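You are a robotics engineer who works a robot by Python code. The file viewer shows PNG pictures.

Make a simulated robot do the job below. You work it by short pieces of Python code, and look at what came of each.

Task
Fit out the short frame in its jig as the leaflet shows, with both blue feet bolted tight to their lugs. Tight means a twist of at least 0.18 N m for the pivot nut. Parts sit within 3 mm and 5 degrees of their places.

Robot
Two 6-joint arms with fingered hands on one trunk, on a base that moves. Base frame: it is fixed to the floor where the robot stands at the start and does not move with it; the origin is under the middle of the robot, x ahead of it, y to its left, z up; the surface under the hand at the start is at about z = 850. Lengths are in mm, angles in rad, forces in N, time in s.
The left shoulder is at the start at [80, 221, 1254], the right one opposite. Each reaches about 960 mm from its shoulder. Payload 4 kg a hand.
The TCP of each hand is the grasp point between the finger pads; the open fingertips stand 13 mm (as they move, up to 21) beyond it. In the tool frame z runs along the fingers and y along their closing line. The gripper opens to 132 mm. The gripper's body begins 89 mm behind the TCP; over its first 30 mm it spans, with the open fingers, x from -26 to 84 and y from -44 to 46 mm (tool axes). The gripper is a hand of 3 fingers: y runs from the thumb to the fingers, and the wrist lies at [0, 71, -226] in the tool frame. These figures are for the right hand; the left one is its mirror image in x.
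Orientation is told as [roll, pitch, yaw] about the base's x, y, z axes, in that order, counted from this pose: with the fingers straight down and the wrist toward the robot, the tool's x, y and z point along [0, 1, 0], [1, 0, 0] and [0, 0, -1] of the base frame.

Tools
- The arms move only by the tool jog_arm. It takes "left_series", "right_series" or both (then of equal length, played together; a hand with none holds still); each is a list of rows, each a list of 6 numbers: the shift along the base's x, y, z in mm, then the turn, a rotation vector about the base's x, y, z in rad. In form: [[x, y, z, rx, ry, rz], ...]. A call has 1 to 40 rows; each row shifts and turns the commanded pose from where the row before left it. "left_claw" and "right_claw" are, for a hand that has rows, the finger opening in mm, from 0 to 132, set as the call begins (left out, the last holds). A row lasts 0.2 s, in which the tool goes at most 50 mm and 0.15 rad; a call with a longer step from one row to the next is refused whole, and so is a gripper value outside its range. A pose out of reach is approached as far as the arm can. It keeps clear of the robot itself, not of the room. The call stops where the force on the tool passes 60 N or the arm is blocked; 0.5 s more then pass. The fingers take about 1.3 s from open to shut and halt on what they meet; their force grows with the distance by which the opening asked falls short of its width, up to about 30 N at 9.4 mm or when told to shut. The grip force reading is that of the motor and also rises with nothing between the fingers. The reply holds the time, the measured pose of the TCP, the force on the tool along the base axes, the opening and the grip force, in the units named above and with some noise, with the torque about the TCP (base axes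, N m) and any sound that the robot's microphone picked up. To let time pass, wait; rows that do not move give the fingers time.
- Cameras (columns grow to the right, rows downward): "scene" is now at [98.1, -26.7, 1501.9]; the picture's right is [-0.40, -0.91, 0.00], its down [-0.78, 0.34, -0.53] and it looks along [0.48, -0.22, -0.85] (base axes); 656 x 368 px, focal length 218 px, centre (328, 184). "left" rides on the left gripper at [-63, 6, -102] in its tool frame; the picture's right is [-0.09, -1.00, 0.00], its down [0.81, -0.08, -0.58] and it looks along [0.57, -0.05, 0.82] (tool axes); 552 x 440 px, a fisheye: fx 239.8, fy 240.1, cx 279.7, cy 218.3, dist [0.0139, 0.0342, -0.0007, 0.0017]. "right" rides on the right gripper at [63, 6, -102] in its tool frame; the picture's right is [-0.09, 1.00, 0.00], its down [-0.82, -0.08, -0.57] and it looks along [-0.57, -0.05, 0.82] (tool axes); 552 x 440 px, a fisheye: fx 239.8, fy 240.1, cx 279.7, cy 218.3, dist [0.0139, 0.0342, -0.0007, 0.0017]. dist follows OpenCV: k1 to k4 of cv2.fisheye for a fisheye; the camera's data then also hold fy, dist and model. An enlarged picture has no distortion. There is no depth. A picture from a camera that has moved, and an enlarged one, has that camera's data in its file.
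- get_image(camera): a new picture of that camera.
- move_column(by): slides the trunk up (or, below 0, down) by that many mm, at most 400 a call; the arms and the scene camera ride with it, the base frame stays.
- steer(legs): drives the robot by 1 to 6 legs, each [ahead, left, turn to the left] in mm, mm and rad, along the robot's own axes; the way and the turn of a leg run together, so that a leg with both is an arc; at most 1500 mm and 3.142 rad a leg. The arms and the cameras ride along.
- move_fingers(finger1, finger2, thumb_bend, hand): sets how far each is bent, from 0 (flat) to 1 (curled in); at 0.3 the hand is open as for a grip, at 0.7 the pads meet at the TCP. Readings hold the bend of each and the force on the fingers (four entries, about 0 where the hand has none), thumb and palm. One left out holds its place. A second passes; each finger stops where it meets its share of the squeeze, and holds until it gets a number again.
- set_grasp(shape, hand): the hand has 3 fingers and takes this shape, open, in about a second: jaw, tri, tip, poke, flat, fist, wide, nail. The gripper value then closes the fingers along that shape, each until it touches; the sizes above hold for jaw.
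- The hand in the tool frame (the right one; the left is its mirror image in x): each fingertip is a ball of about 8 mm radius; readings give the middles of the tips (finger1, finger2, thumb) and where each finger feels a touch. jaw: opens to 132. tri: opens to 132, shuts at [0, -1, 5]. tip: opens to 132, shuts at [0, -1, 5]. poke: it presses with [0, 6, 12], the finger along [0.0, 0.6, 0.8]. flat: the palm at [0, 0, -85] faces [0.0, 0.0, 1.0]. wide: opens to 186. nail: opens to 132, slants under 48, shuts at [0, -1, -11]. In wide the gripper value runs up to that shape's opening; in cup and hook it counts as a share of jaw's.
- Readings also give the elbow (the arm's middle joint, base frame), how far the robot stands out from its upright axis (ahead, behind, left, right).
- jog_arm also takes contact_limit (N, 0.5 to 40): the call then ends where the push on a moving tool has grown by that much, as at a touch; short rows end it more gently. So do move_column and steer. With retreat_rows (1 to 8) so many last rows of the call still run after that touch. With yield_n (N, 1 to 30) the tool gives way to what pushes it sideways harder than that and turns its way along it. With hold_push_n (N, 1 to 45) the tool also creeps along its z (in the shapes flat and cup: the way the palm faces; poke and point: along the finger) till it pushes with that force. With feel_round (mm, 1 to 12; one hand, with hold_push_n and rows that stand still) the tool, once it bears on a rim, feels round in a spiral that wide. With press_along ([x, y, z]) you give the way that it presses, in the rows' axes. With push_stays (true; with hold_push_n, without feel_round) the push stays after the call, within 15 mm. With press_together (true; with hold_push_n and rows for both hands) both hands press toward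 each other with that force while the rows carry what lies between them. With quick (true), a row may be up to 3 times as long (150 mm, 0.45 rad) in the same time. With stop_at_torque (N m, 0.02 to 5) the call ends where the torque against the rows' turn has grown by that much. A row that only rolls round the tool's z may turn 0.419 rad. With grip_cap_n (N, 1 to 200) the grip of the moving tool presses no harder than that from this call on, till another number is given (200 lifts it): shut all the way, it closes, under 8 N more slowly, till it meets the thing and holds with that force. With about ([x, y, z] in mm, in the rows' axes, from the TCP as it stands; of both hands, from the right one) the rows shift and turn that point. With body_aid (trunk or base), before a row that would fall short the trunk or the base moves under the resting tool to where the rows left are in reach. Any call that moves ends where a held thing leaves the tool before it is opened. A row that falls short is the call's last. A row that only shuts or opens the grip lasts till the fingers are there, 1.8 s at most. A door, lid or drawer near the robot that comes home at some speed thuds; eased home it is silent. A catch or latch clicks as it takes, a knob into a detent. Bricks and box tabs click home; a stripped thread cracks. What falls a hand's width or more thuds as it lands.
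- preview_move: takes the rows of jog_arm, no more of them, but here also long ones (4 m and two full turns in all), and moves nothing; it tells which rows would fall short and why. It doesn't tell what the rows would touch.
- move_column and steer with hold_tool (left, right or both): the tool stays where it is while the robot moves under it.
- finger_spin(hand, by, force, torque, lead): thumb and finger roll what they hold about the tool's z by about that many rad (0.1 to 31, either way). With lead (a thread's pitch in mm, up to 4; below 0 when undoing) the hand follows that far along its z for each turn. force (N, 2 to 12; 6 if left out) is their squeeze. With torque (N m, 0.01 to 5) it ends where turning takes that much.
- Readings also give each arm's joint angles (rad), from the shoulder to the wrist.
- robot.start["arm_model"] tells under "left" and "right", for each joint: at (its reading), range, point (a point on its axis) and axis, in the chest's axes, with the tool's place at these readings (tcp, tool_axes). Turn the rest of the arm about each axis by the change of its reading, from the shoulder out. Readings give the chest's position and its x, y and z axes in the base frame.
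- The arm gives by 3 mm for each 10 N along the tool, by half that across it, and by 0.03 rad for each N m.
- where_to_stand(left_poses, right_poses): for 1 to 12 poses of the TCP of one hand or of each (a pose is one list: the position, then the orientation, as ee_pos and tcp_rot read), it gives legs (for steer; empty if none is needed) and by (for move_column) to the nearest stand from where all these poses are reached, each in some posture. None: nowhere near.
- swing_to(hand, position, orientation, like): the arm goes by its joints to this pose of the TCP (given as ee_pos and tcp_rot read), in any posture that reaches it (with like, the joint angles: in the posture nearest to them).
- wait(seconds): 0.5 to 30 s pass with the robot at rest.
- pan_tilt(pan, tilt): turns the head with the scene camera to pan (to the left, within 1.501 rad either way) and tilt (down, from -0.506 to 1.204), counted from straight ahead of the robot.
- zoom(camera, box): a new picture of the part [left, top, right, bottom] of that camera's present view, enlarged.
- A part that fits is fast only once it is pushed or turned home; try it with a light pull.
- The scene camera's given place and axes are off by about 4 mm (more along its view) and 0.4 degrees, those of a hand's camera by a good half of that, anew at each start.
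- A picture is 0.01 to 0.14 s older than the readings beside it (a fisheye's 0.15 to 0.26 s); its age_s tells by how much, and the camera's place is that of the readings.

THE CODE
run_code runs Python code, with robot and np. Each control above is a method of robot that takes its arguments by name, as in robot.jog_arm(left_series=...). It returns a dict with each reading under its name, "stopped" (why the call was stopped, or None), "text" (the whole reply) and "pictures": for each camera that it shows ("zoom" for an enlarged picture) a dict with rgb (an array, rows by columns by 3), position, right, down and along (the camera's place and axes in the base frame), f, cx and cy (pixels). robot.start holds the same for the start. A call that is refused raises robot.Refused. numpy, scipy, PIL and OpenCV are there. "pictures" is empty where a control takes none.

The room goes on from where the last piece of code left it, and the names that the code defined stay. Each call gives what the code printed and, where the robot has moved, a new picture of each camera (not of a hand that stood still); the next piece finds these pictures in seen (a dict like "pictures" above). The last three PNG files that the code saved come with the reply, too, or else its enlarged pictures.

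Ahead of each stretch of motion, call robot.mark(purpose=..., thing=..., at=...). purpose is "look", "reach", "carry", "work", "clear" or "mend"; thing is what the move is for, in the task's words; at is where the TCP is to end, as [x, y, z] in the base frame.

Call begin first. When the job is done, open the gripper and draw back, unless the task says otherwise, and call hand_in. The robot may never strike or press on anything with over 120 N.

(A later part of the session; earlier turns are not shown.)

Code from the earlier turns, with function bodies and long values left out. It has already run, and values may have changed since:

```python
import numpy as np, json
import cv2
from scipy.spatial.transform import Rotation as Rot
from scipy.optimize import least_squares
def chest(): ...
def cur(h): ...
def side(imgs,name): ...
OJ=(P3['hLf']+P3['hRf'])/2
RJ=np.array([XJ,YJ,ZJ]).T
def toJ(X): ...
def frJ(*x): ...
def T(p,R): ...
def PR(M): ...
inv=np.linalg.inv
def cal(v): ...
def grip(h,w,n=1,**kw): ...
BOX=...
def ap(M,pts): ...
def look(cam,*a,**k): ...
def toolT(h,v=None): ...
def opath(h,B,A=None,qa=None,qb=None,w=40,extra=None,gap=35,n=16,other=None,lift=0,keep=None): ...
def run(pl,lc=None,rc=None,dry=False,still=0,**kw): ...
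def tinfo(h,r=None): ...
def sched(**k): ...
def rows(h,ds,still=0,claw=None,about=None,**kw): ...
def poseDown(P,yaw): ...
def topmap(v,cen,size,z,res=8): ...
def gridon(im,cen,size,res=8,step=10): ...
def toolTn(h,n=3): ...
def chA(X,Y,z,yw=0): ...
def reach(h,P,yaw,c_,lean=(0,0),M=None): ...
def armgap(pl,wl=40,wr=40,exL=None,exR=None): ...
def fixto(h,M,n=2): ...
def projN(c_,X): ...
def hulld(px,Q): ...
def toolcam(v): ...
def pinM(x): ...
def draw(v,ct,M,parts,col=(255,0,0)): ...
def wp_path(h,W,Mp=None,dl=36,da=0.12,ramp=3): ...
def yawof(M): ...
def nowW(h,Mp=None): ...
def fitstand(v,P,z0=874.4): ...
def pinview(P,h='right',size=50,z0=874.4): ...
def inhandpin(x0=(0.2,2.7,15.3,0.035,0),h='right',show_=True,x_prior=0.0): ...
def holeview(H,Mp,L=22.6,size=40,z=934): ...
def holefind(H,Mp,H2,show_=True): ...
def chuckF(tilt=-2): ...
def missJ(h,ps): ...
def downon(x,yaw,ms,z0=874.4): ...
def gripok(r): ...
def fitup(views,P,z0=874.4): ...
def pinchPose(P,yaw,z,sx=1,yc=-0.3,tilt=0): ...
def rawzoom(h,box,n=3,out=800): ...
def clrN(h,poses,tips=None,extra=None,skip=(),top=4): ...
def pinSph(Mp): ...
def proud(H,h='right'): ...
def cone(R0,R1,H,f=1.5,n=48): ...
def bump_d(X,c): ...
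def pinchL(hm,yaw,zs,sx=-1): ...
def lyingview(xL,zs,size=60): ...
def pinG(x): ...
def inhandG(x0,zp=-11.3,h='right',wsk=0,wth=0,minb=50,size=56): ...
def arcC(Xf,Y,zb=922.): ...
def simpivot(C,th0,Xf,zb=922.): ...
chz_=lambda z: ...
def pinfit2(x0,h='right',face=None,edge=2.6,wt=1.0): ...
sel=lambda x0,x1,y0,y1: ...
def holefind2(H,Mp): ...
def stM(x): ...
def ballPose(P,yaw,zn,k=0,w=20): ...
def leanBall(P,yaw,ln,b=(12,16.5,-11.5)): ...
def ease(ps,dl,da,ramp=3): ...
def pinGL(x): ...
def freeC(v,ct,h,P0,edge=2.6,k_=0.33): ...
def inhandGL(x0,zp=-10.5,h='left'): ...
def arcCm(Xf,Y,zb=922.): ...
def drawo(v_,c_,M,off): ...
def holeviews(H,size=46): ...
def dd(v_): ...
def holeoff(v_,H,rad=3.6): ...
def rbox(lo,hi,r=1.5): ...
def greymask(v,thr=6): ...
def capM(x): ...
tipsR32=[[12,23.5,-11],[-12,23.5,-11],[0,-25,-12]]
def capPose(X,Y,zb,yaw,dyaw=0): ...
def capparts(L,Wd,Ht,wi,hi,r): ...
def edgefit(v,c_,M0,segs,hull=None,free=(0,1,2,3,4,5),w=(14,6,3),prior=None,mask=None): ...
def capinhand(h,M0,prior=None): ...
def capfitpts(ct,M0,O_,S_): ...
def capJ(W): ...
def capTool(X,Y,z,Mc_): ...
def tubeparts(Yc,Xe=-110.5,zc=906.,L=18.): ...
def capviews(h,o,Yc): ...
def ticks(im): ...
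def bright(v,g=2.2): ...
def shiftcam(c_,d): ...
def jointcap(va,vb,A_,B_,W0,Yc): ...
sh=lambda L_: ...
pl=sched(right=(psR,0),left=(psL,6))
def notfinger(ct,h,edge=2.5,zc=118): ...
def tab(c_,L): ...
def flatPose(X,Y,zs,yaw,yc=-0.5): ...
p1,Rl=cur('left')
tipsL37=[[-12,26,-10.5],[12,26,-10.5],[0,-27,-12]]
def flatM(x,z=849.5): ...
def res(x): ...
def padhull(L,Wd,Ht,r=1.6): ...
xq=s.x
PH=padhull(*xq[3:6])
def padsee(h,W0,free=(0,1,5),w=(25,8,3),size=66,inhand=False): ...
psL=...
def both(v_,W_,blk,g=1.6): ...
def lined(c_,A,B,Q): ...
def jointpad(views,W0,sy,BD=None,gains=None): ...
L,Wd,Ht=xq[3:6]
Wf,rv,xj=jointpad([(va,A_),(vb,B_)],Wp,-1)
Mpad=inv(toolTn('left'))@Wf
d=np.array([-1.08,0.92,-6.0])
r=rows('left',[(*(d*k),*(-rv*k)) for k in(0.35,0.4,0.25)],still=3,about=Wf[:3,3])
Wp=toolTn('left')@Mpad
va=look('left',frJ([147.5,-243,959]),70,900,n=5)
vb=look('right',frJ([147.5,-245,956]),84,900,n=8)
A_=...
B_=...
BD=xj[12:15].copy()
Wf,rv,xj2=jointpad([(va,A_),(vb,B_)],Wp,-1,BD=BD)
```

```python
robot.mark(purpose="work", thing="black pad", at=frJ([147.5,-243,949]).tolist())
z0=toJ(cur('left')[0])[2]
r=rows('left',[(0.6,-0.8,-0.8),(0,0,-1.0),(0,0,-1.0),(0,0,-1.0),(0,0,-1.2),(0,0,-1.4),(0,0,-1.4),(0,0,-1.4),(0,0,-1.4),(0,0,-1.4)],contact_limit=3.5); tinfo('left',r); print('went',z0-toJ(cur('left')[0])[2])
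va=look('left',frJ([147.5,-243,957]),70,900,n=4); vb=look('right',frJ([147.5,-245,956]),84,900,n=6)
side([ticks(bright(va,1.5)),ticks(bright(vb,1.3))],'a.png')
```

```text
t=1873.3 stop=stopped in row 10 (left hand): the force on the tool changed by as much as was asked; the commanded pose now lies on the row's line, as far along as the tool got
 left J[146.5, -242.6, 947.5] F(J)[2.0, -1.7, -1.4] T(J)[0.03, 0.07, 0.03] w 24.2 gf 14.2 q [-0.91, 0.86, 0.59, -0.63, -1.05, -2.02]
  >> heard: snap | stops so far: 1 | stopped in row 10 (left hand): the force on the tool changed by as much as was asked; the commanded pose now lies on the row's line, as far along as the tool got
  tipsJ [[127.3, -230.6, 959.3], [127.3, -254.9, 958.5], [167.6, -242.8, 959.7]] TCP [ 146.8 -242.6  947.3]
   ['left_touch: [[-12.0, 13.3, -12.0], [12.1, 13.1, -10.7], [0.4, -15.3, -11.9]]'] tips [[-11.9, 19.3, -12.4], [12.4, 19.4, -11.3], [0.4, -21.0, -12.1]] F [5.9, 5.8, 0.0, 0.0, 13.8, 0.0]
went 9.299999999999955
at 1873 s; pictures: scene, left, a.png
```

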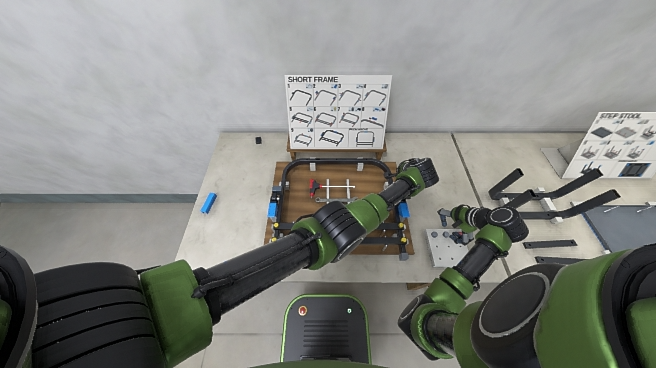

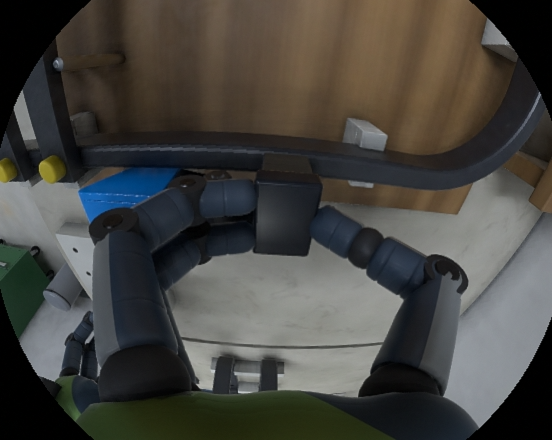

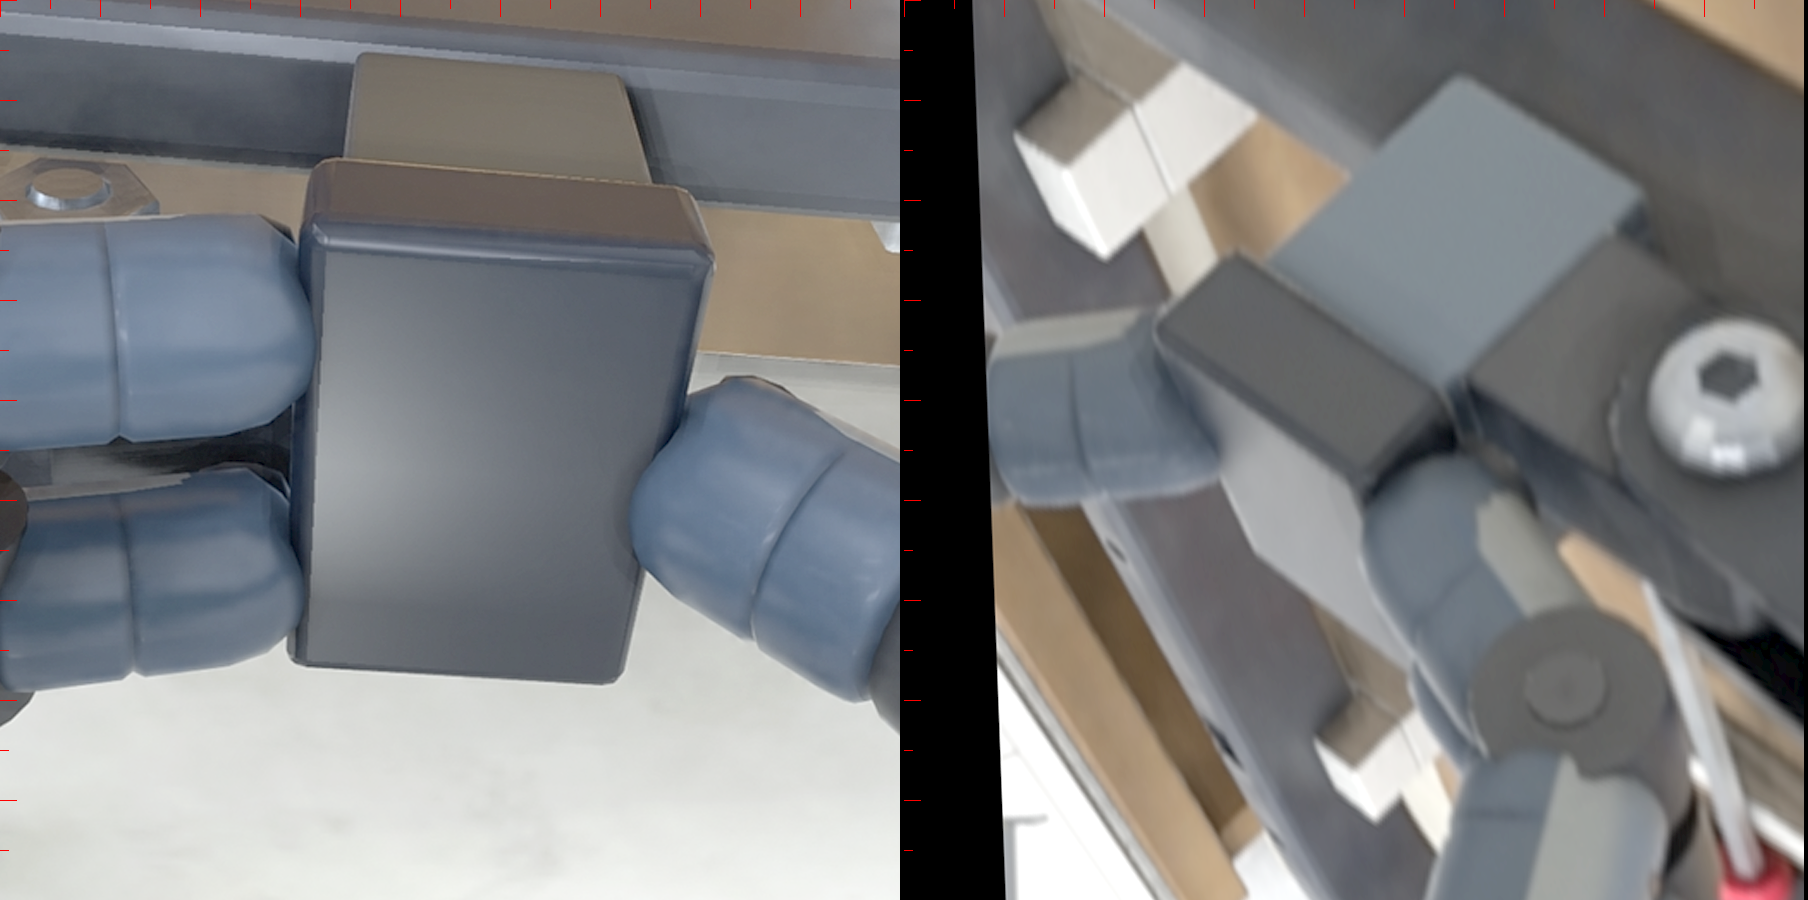

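```python
r=rows('left',[(0,0,0.7)]*5,contact_limit=2.5); tinfo('left',r)
vb2=look('right',frJ([147.5,-245,956]),84,900,n=4); side([bright(vb,1.3),bright(vb2,1.3)],'a.png')
BOX['padR']=([132.5,-264.5,950],[162.5,-222,962])
```

```text
t=1875.0 stop=stopped in row 5 (left hand): the force on the tool changed by as much as was asked; the commanded pose now lies on the row's line, as far along as the tool got
 left J[146.5, -241.9, 947.7] F(J)[2.8, -3.0, -3.3] T(J)[0.06, 0.11, -0.02] w 23.8 gf 13.8 q [-0.91, 0.86, 0.6, -0.62, -1.05, -2.02]
  >> stops so far: 1 | stopped in row 5 (left hand): the force on the tool changed by as much as was asked; the commanded pose now lies on the row's line, as far along as the tool got
  tipsJ [[127.5, -230.1, 958.8], [127.5, -254.5, 959.3], [167.9, -242.4, 960.5]] TCP [ 147.1 -242.3  948.1]
   ['left_touch: [[-11.7, 13.1, -11.9], [12.3, 13.0, -10.9], [0.3, -14.8, -12.2]]'] tips [[-12.0, 19.4, -11.1], [12.4, 19.4, -11.3], [0.4, -21.0, -12.1]] F [5.1, 4.9, 0.0, 0.1, 12.7, 0.0]
at 1875 s; pictures: scene, a.png
```

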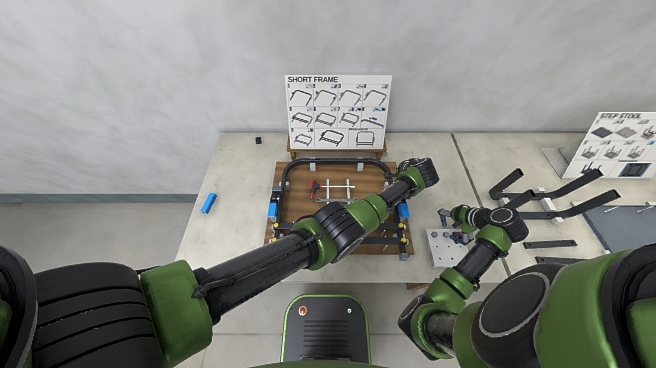

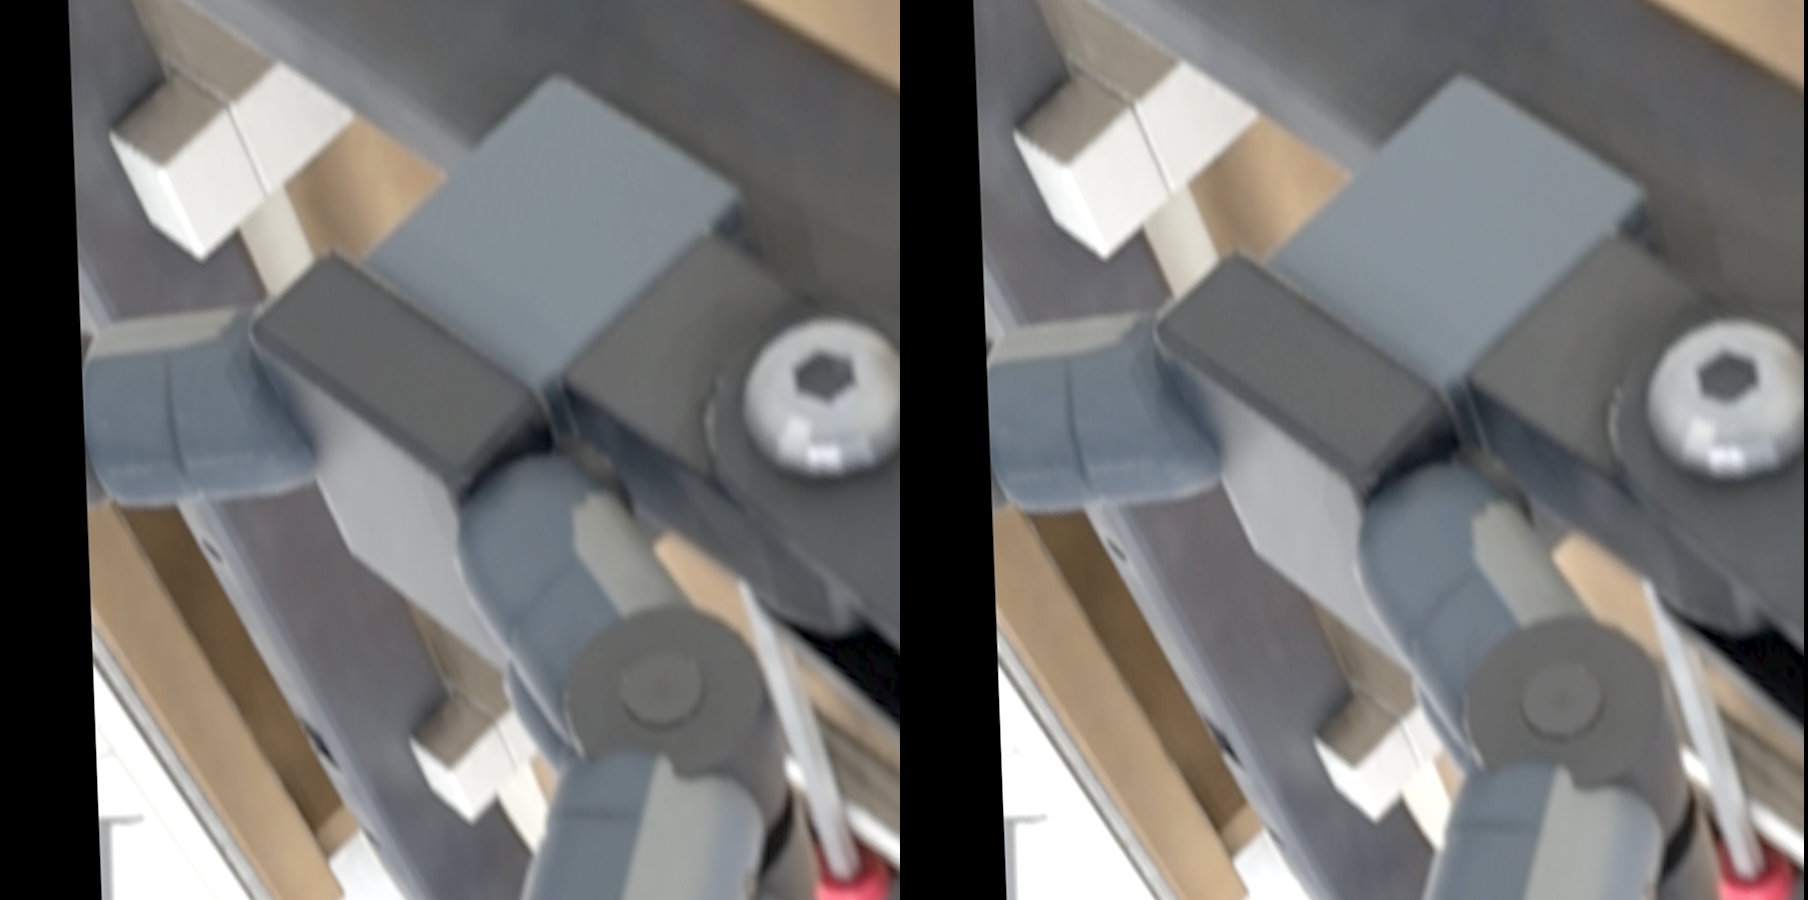

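```python
v1=look('scene',frJ([-14,-460,880]),70,900,n=6); v2=look('left',frJ([-14,-440,880]),120,900,n=5); side([ticks(bright(v1,1.5)),ticks(bright(v2,1.5))],'a.png')
vsw=look('right',frJ([-14,-464,882]),60,900,n=5); print(toJ(cal(vsw)['position']))
side([gridon(topmap(vsw,(-14,-464),56,883,16),(-14,-464),56,16,5)],'b.png')
```

```text
[  12.04 -463.1  1022.9 ]
at 1875 s; pictures: a.png, b.png
```

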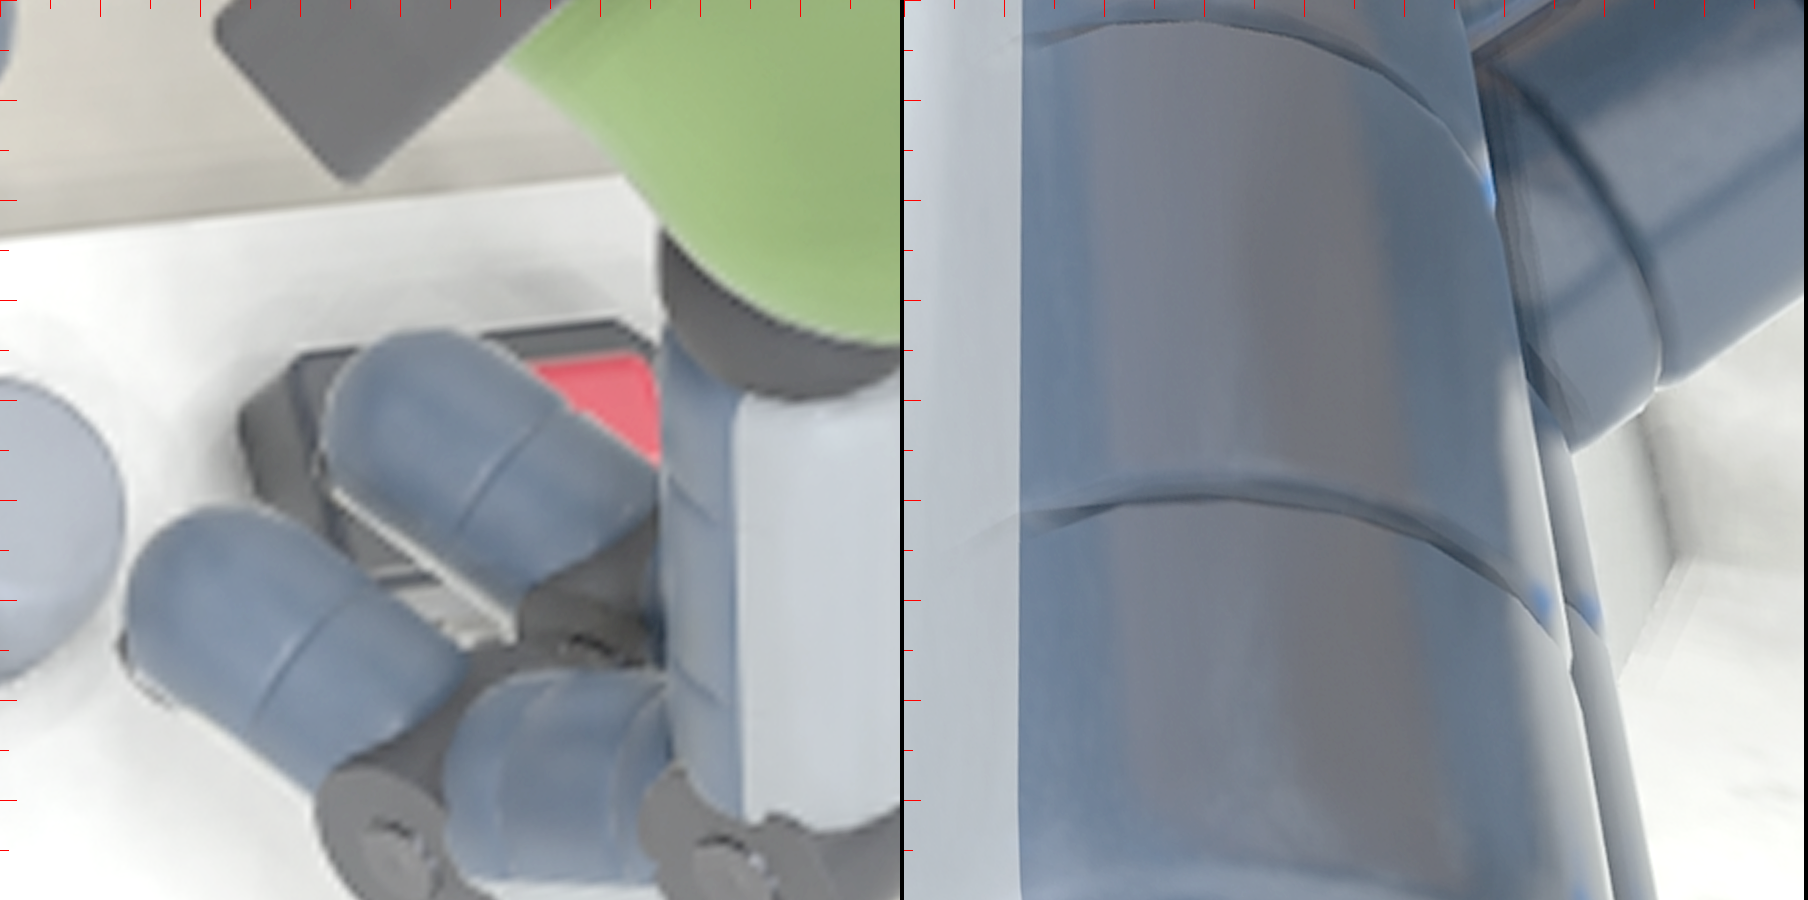

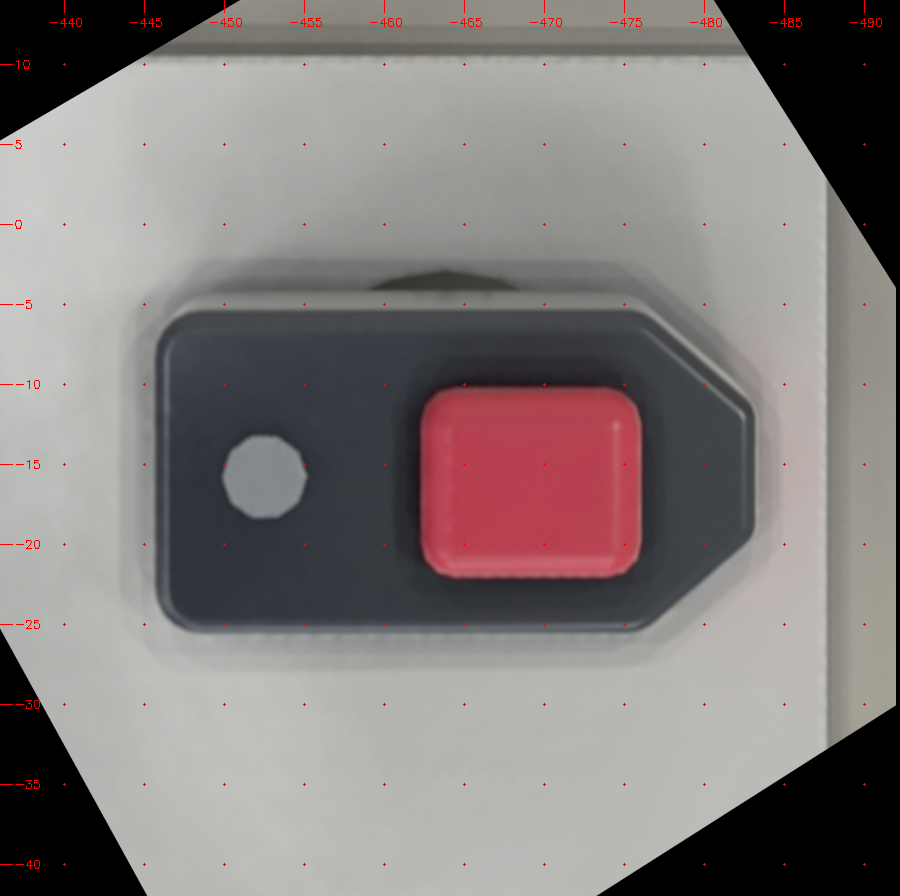

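```python
ch=chest(); MgS=flatPose(-15.2,-461.2,874.4,180,yc=-0.8); print(reach('right',None,180,ch,M=MgS))
W0=nowW('right'); Pg=toJ(MgS[:3,3]); psR=wp_path('right',[W0,[Pg[0],-440,918,192],[Pg[0],Pg[1],Pg[2]+27,180]],dl=16,da=0.11,ramp=3)
S2=(-330,200,-30); c2_=chA(S2[0],S2[1],1320,S2[2])
Mp1=flatPose(499,404,849.5,282); Mtr2=poseDown([360,440,960],275)
Mtr=T(*ch)@inv(T(*c2_))@Mtr2; print(toJ(Mtr[:3,3]),yawof(Mtr)); m,qb=reach('left',None,yawof(Mtr),ch,M=Mtr); print(m,qb)
p1,Rl=cur('left'); psL=ease([(p1,Rl)]+opath('left',PR(Mtr),A=(p1+RJ@[0,0,25],Rl),qb=np.array(qb),w=37,gap=50),42,0.13,3)
print(len(psR),len(psL),[toJ(p).round().tolist() for p,_ in psL[::3]]); pl=sched(right=(psR,0),left=(psL,0))
BOX['bumpers']=([-27,-430,874],[-3,-361,891]); BOX['switch']=([-25.5,-483,874],[-5,-446,888])
clrN('left',psL[2:],tipsL37); clrN('right',psR+[PR(MgS)],tipsR32,top=5); print(min(armgap(pl))); run(pl,dry=True)
```

```text
(0.44, [0.88, -0.02, 0.0, 1.73, 0.54, -1.26, 2.21])
[  75.62  599.92 1106.8 ] 305.0
-0.73 [0.55, 0.5, 0.0, 1.69, -0.81, -2.01, -1.97]
Traceback (most recent call last):
  File "code645", line 6, in <module>
    p1,Rl=cur('left'); psL=ease([(p1,Rl)]+opath('left',PR(Mtr),A=(p1+RJ@[0,0,25],Rl),qb=np.array(qb),w=37,gap=50),42,0.13,3)
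                                          ~~~~~^^^^^^^^^^^^^^^^^^^^^^^^^^^^^^^^^^^^^^^^^^^^^^^^^^^^^^^^^^^^^^^^^^
  File "code61", line 25, in opath
    qb,e=ik(h,B[0],B[1],qb); assert e<3e-3,('goal out of reach',e,qb)
                                    ^^^^^^
AssertionError: ('goal out of reach', np.float64(0.07259089133630937), array([ 0.55,  0.5 ,  0.  ,  1.69, -0.81, -2.01, -1.97]))
at 1875 s; pictures: none, as the robot has not moved
```

```python
for P,yw in(([380,440,940],250),([400,440,930],260),([350,430,960],240)):
    Mtr=T(*ch)@inv(T(*c2_))@poseDown(P,yw); print(toJ(Mtr[:3,3]).round(),yawof(Mtr),reach('left',None,yawof(Mtr),ch,M=Mtr))
Mtr=T(*ch)@inv(T(*c2_))@poseDown([380,440,940],250); m,qb=reach('left',None,yawof(Mtr),ch,M=Mtr)
psL=ease([(p1,Rl)]+opath('left',PR(Mtr),A=(p1+RJ@[0,0,25],Rl),qb=np.array(qb),w=37,gap=50),42,0.13,3)
print(len(psR),len(psL),[toJ(p).round().tolist() for p,_ in psL[::3]]); pl=sched(right=(psR,0),left=(psL,0))
BOX['bumpers']=([-27,-430,874],[-3,-361,891]); BOX['switch']=([-25.5,-483,874],[-5,-446,888])
clrN('left',psL[2:],tipsL37); clrN('right',psR+[PR(MgS)],tipsR32,top=5); print(min(armgap(pl))); run(pl,dry=True)
```

```text
[  93.  610. 1087.] 280.0 (0.21, [0.57, 0.47, 0.0, 1.69, -0.65, -1.8, -2.24])
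[ 110.  620. 1077.] 290.0 (0.17, [0.56, 0.54, 0.0, 1.55, -0.71, -1.84, -2.06])
[  72.  586. 1107.] 269.99999999999994 (0.19, [0.56, 0.41, 0.0, 1.87, -0.59, -1.81, -2.41])
9 26 [[146.0, -242.0, 948.0], [154.0, -208.0, 983.0], [173.0, -89.0, 1007.0], [184.0, 33.0, 1019.0], [184.0, 155.0, 1027.0], [175.0, 277.0, 1036.0], [155.0, 397.0, 1049.0], [124.0, 515.0, 1068.0], [96.0, 600.0, 1085.0]]
 clear left [('padR', (14.0, 0, 56)), ('blockR', (19.3, 0, 56)), ('earR', (25.8, 0, 55)), ('lugR', (26.9, 0, 55))]
 clear right [('plate', (-0.9, 9, 53)), ('switch', (5.5, 9, 28)), ('bumpers', (14.9, 9, 14)), ('table', (22.5, 9, 53)), ('footR', (96.4, 0, 38))]
118
 right: 25 rows, ik err 0.0000, margins [0.99 0.43 0.68 2.18 0.36 0.75], end q [ 0.88 -0.02  0.    1.8   0.53 -1.33  2.26], elbow zmin 1090
 left: 25 rows, ik err 0.0000, margins [0.96 0.9  0.55 2.2  0.12 0.67], end q [ 0.57  0.47  0.    1.69 -0.65 -1.8  -2.24], elbow zmin 1145
every row is in reach
at 1875 s; pictures: scene
```

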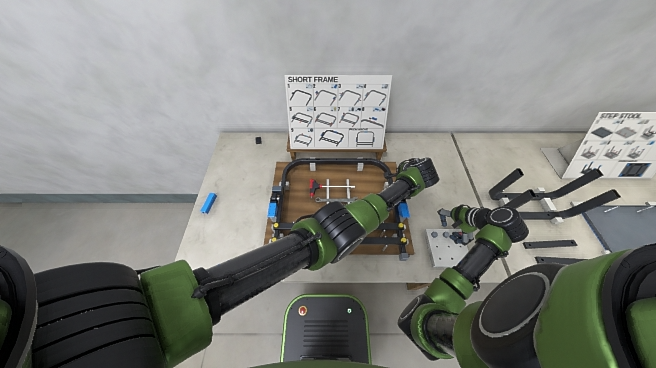

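```python
robot.mark(purpose="clear", thing="black pad", at=Mtr[:3,3].round(1).tolist())
r=grip('left',37,1)
robot.mark(purpose="reach", thing="switch", at=MgS[:3,3].round(1).tolist())
r=run(pl,rc=29,still=3); tinfo('right',r); ms=missJ('right',psR)
vsw2=look('right',frJ([-15,-464,880]),60,900,n=5); print(toJ(cal(vsw2)['position']))
side([ticks(bright(vsw2,1.5)),ticks(bright(vsw,1.4))],'a.png')
```

```text
t=1876.8 stop=None
 left J[146.2, -241.6, 948.1] F(J)[0.2, 0.0, 0.4] T(J)[0.01, 0.03, 0.0] w 37.0 gf 0.0 q [-0.91, 0.86, 0.6, -0.62, -1.05, -2.02]
  >> stops so far: 1
  tips [[-12.5, 25.6, -11.4], [12.5, 26.1, -11.4], [0.1, -28.0, -12.3]] forces [0.1, 0.1, 0.1, 0.0, 0.0, 0.0]
 right: 25 rows, ik err 0.0000, margins [0.99 0.43 0.68 2.18 0.36 0.75], end q [ 0.88 -0.02  0.    1.8   0.53 -1.33  2.25], elbow zmin 1091
 left: 25 rows, ik err 0.0000, margins [0.96 0.9  0.55 2.2  0.12 0.67], end q [ 0.57  0.47  0.    1.69 -0.65 -1.8  -2.24], elbow zmin 1146
t=1883.3 stop=None
 left J[91.9, 609.1, 1086.0] F(J)[0.4, -0.2, 0.3] T(J)[0.0, -0.02, -0.01] w 37.2 gf 0.1 q [0.56, 0.47, 1.71, -0.66, -1.8, -2.24]
 right J[-16.3, -460.4, 900.3] F(J)[1.8, 0.3, -0.9] T(J)[0.03, 0.01, 0.0] w 29.2 gf 0.0 q [0.88, -0.02, 1.8, 0.54, -1.33, 2.25]
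  >> stops so far: 1
  right J [ -16.3 -460.4  900.3]  miss(J) [-0.5  0.7  0.3] rot miss [ 2. -2.  2.]
  left J [  91.9  609.1 1086. ]  miss(J) [-1.1 -0.8 -0.8] rot miss [10.  0. -5.]
  tipsJ [[-39.0, -472.2, 911.6], [-37.4, -449.1, 912.6], [7.1, -461.2, 913.1]] TCP [ -15.7 -460.9  900.9]
   [] tips [[11.3, 23.3, -10.8], [-11.8, 21.7, -11.7], [0.3, -22.8, -12.1]] F [0.1, 0.1, 0.0, 0.0, 0.1, 0.0]
[ -20.98 -523.53 1000.33]
at 1883 s; pictures: scene, right, left, a.png
```

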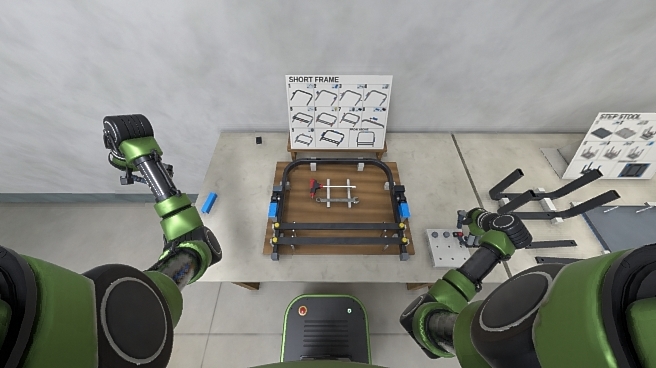

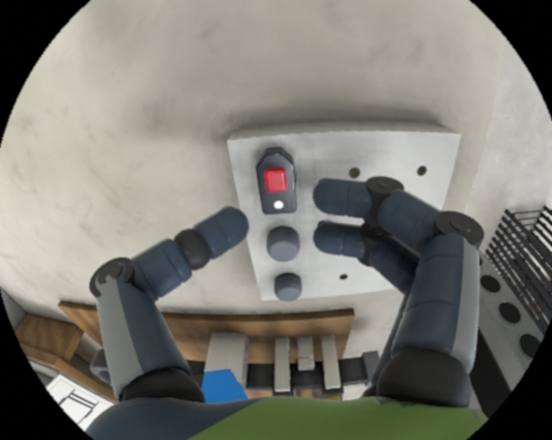

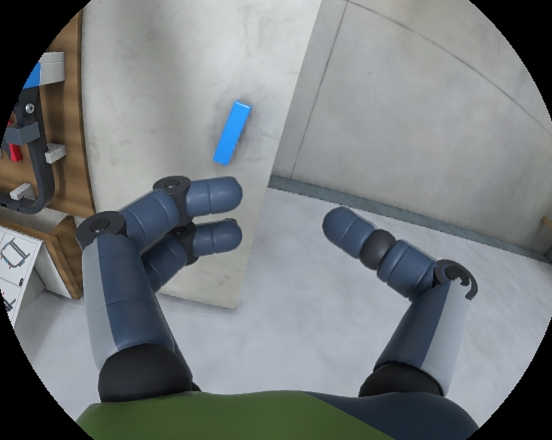

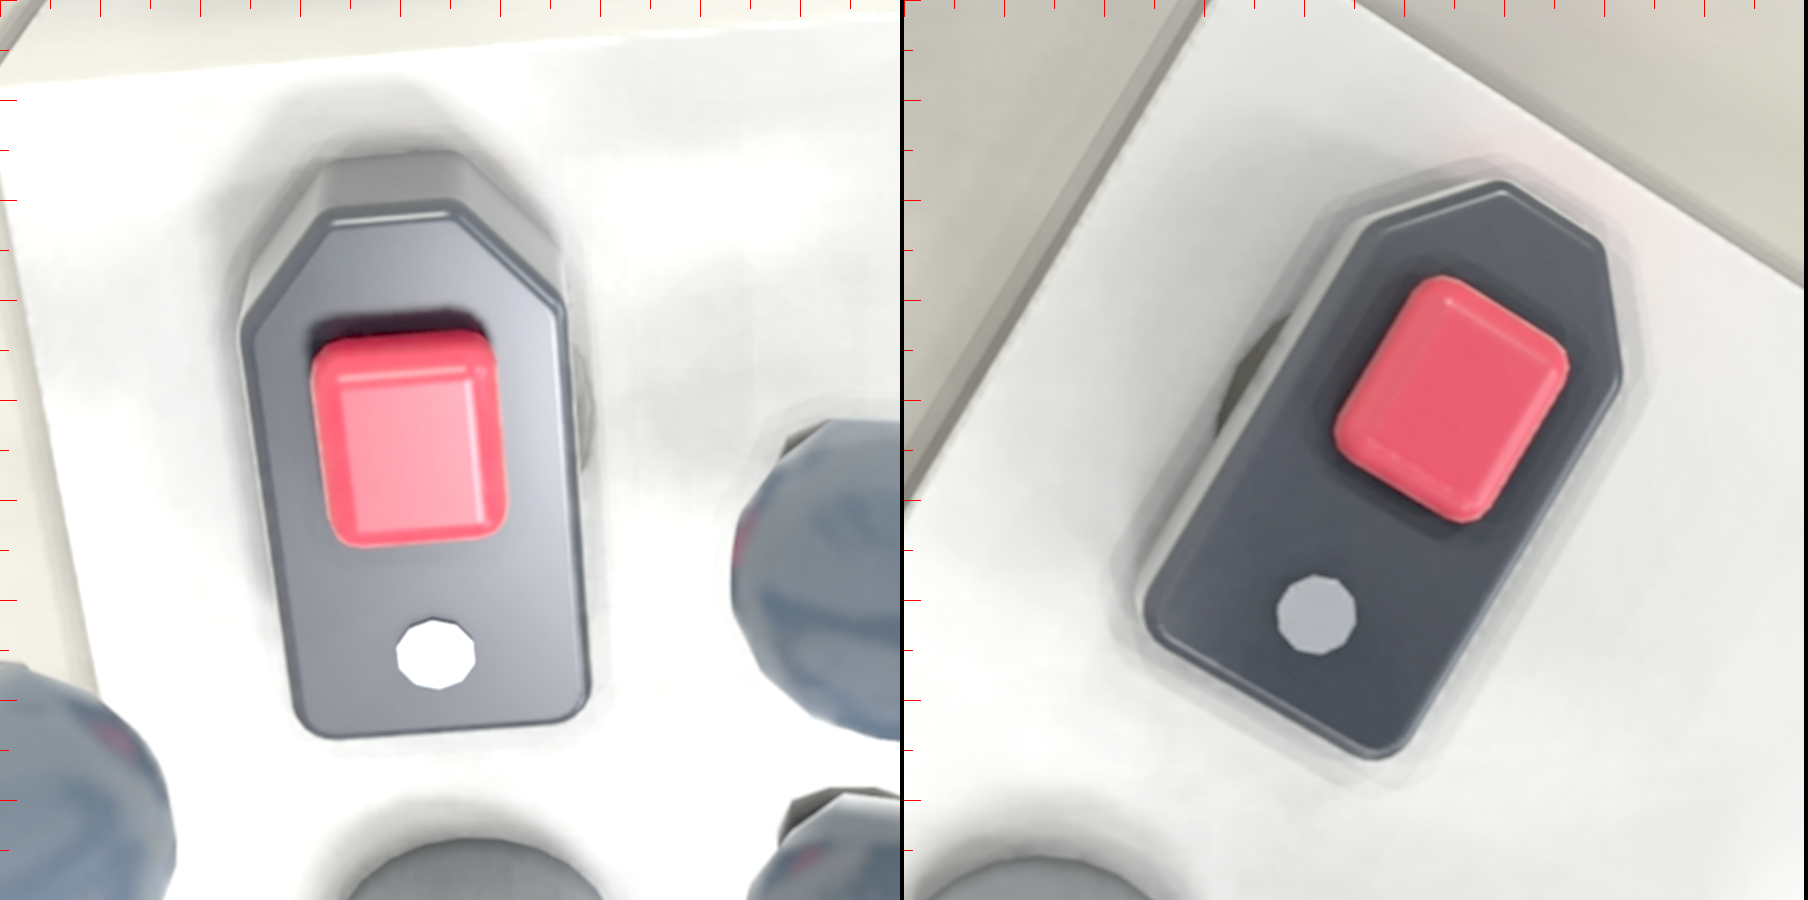

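```python
def swhull(L,Wd,Ht,n,c,rr=2.2,bv=0.9):
    def outl(i):
        P=[(L/2-i,n/2-i*.4),(L/2-i,-n/2+i*.4),(L/2-c-i*.4,Wd/2-i),(L/2-c-i*.4,-Wd/2+i)]
        for a in np.linspace(0,np.pi/2,4):
            for s_ in(-1,1): P.append((-L/2+rr-(rr-i)*np.cos(a),s_*(Wd/2-rr+(rr-i)*np.sin(a))))
        return np.array(P)
    return np.vstack([np.c_[outl(i),np.full(12,z)] for i,z in((0.3,0),(0,0.5),(0,Ht-bv),(0.3*bv,Ht-0.3*bv),(bv,Ht))])
Sa=np.array([(340,159),(450,151),(320,172),(285,222),(250,275),(239,330),(262,510),(292,705),(300,727),(335,739),(450,731),(560,722),(585,708),(592,680),(580,490),(567,300),(560,252),(515,203),(472,162)],float)
Sb=np.array(sh([(1385,211),(1490,181),(1515,186),(1600,240),(1614,300),(1623,368),(1617,395),(1510,575),(1408,738),(1380,760),(1350,753),(1260,700),(1160,640),(1138,600),(1146,572),(1250,385),(1345,232)]),float)
def res(x):
    Hh=swhull(*x[6:11]); Ma=flatM(x[:3],874.4); Mb=flatM(x[3:6],874.4)
    return np.r_[hulld(projN(cal(vsw2),ap(Ma,Hh)),Sa),hulld(projN(cal(vsw),ap(Mb,Hh)),Sb),lined(cal(vsw2),*ap(Ma,[[x[6]/2,-3,x[8]-0.9],[x[6]/2,3,x[8]-0.9]]),[(335,207),(445,198)])]
s=least_squares(res,[-15,-464.5,-np.pi/2,-15,-464.5,-np.pi/2,37,20,9,8,7],loss='soft_l1',f_scale=1.5); xs=s.x; print(xs.round(2),np.degrees(xs[[2,5]]).round(1),np.sqrt(np.mean(s.fun**2)))
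SH=swhull(*xs[6:11]); side([draw(vsw2,cal(vsw2),flatM(xs[:3],874.4),[SH]),draw(vsw,cal(vsw),flatM(xs[3:6],874.4),[SH])],'a.png')
```

```text
[ -13.64 -464.36   -1.57  -15.24 -464.53   -1.58   37.07   19.96   10.69    8.14    6.97] [-90.1 -90.3] 1.615826479555817
at 1883 s; pictures: a.png
```

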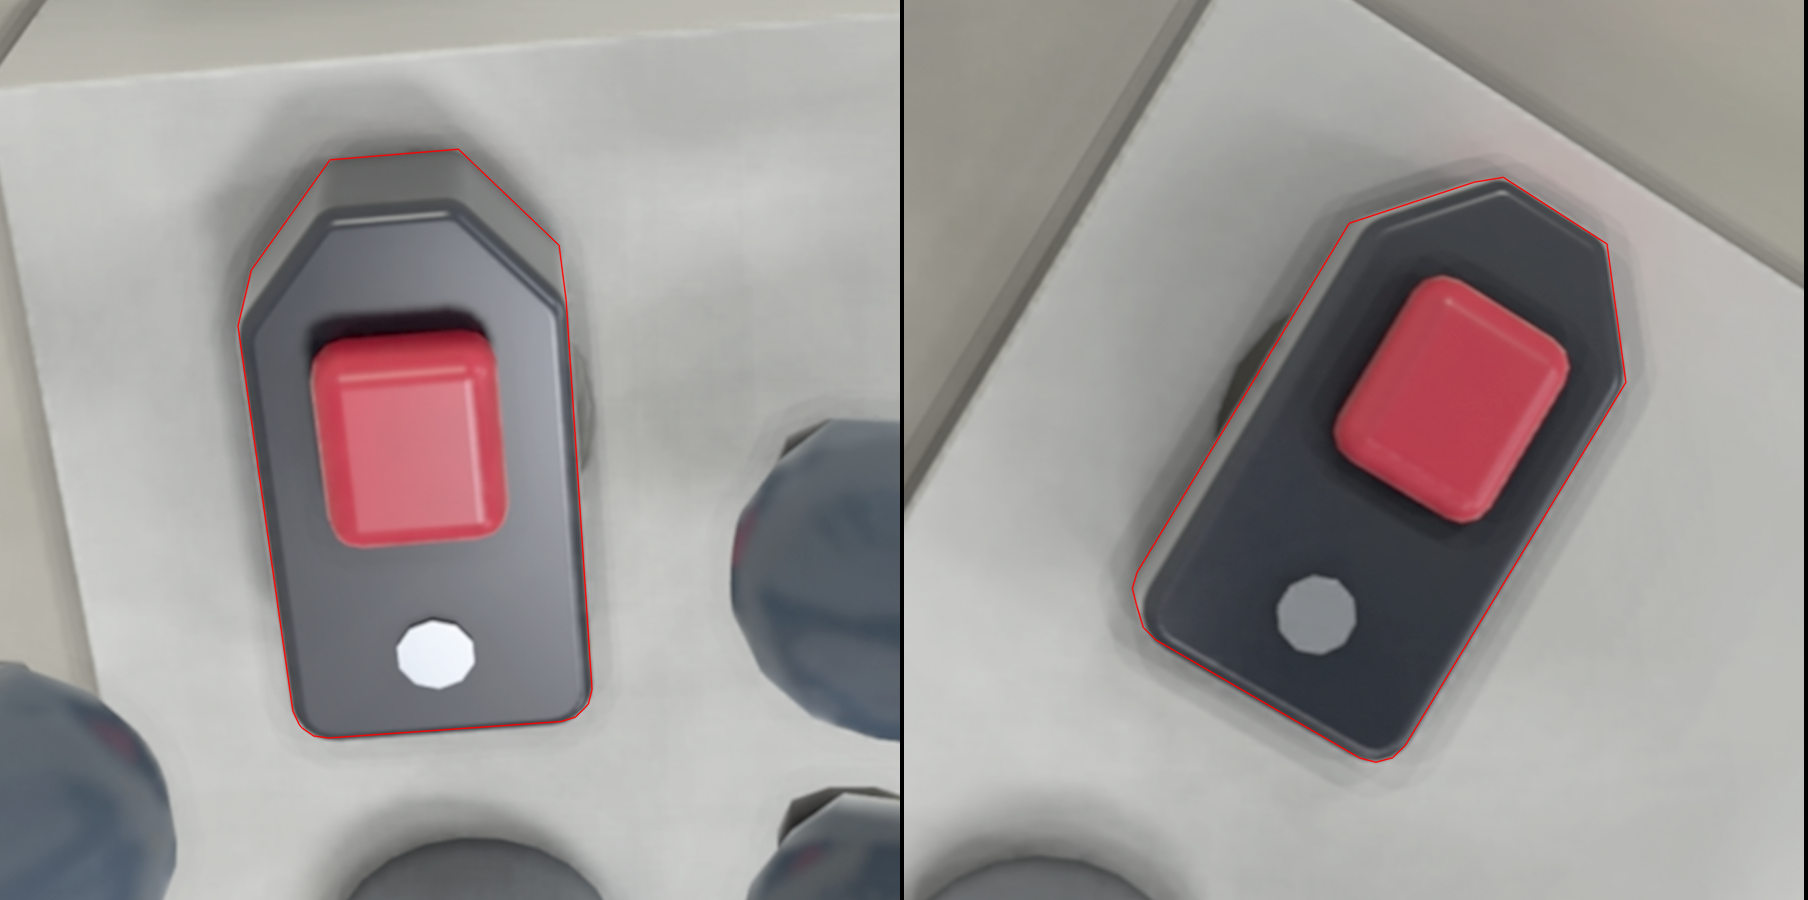

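```python
MgS=flatPose(xs[0],xs[1]+2.4,874.4,180,yc=-0.5); e,rv=fixto('right',MgS); d=e+0.6*ms*[1,1,0]; dz=d[2]+4
r=rows('right',[(d[0]*.35,d[1]*.35,dz*.15,*(rv/2)),(d[0]*.4,d[1]*.4,dz*.32,*(rv/2)),(d[0]*.25,d[1]*.25,dz*.33),(0,0,dz*.2)],still=3); tinfo('right',r)
def objsee(h,W0,hull,segs=(),free=(0,1,5),w=(25,8,3),size=60,zc=6,edge=1.5):
    Mt=toolT(h); v=look(h,ap(W0,[[0,0,zc]])[0],size,900,n=4); Mt=toolT(h,v); ct=toolcam(v)
    M,Q,e=edgefit(v,ct,inv(Mt)@W0,list(segs),hull,free=free,w=w,mask=notfinger(ct,h,edge)); W=Mt@M
    print(' in tool',M[:3,3].round(2),'turn in tool',np.degrees(Rot.from_matrix(M[:3,:3]@np.diag([1,-1,-1])).as_rotvec()).round(1),'J',toJ(W[:3,3]).round(1),'err',round(e,2)); o=draw(v,ct,M,[hull])
    for p in Q: cv2.circle(o,(int(p[0]),int(p[1])),2,(0,255,0),-1)
    return M,W,v,o
Msw,Ws,v,o=objsee('right',flatM(xs[:3],874.4),SH); side([o],'a.png')
```

```text
to go [  1.8  -1.3 -27.6] [-1.  3. -1.]
t=1884.8 stop=None
 right J[-14.2, -461.5, 876.0] F(J)[0.5, -0.7, 0.1] T(J)[0.0, -0.01, -0.01] w 29.2 gf 0.0 q [0.88, -0.02, 1.73, 0.54, -1.27, 2.22]
  >> stops so far: 1
  tipsJ [[-36.9, -473.1, 887.0], [-35.4, -450.0, 887.7], [9.1, -462.0, 887.9]] TCP [ -13.7 -461.8  875.9]
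   [] tips [[11.3, 23.3, -10.8], [-11.8, 21.7, -11.7], [0.3, -22.8, -12.1]] F [0.0, 0.0, 0.1, 0.0, 0.0, 0.0]
 in tool [ 1.76 -0.36  1.55] turn in tool [ 0.3 -0.4 -0.1] J [ -13.4 -463.6  874.4] err 0.52
at 1885 s; pictures: scene, right, a.png
```

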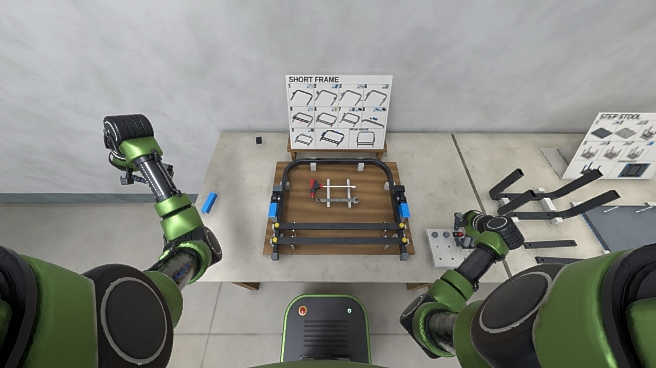

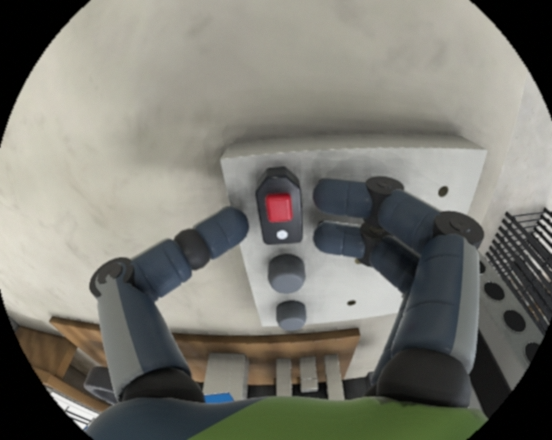

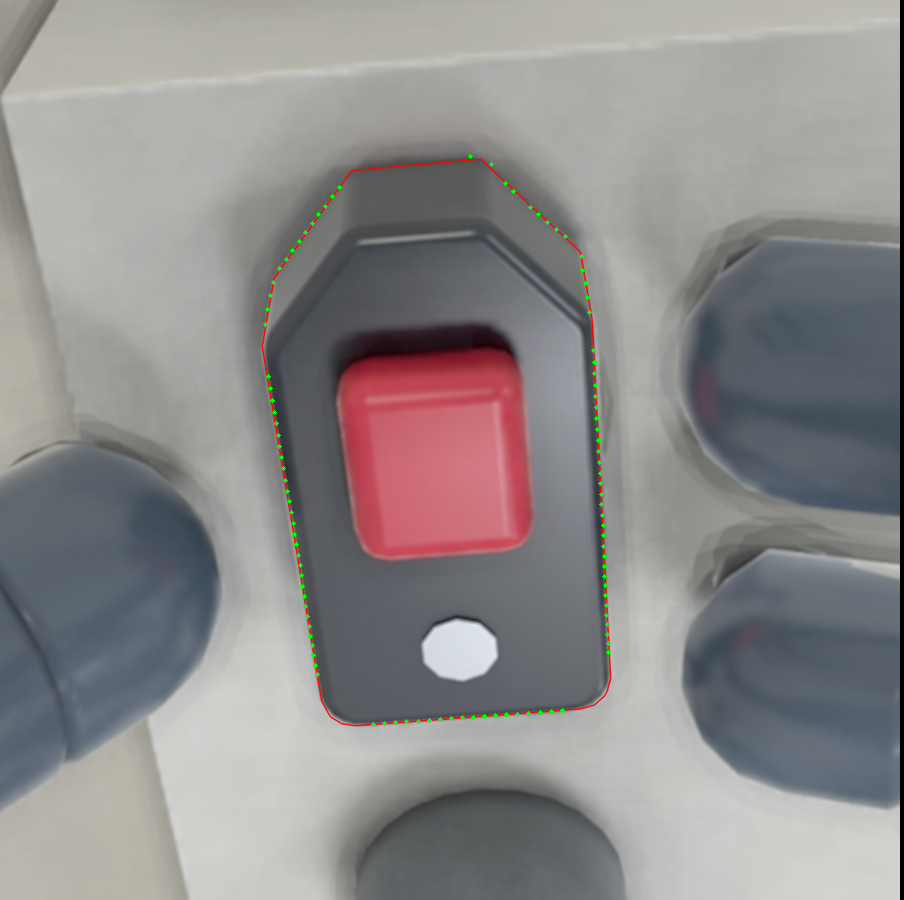

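```python
r=rows('right',[(0,0.6,-1.2)]+[(0,0,-1.3)]*5,contact_limit=3); tinfo('right',r)
r=grip('right',0,3,grip_cap_n=14,hold_push_n=3); tinfo('right',r)
Msw,Ws,v,o=objsee('right',Ws,SH,free=(0,1,3,5),w=(14,6,3)); side([o],'a.png')
```

```text
t=1886.5 stop=stopped in row 6 (right hand): the force on the tool changed by as much as was asked; the commanded pose now lies on the row's line, as far along as the tool got
 right J[-14.6, -460.0, 874.3] F(J)[-0.8, -0.4, 2.2] T(J)[0.03, -0.05, -0.01] w 29.7 gf 0.1 q [0.88, -0.02, 1.72, 0.54, -1.26, 2.21]
  >> stops so far: 1 | stopped in row 6 (right hand): the force on the tool changed by as much as was asked; the commanded pose now lies on the row's line, as far along as the tool got
  tipsJ [[-37.2, -471.9, 885.2], [-35.7, -448.8, 886.0], [8.9, -460.8, 886.2]] TCP [ -14.  -460.6  874.2]
   ['right_touch: [-, -, [-4.4, -22.1, -2.0]]'] tips [[11.3, 23.3, -10.8], [-11.8, 21.7, -11.7], [0.3, -22.8, -12.1]] F [0.1, 0.0, 0.0, 0.1, 2.2, 0.0]
t=1888.7 stop=None
 right J[-15.4, -459.6, 872.4] F(J)[-1.1, -0.4, 3.5] T(J)[-0.01, 0.04, 0.01] w 17.8 gf 13.6 q [0.87, -0.02, 1.72, 0.54, -1.26, 2.21]
  >> stops so far: 1
  tips [[12.4, 15.9, -12.0], [-11.9, 15.9, -12.0], [0.4, -16.5, -14.2]] forces [6.2, 6.4, 0.0, 0.1, 12.7, 0.1]
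  tipsJ [[-30.6, -472.4, 884.9], [-30.7, -448.1, 884.7], [1.8, -460.3, 886.8]] TCP [ -14.8 -460.   872.7]
   ['right_touch: [[12.5, 9.8, -11.9], [-11.7, 10.1, -11.4], [-0.2, -9.4, -13.1]]'] tips [[12.4, 15.9, -12.0], [-11.9, 15.9, -12.0], [0.4, -16.5, -14.2]] F [6.2, 6.4, 0.0, 0.1, 12.7, 0.1]
 in tool [ 2.96 -1.49 -1.68] turn in tool [ 6.1 -0.5  0.4] J [ -13.3 -463.   874.4] err 0.31
at 1889 s; pictures: scene, right, a.png
```

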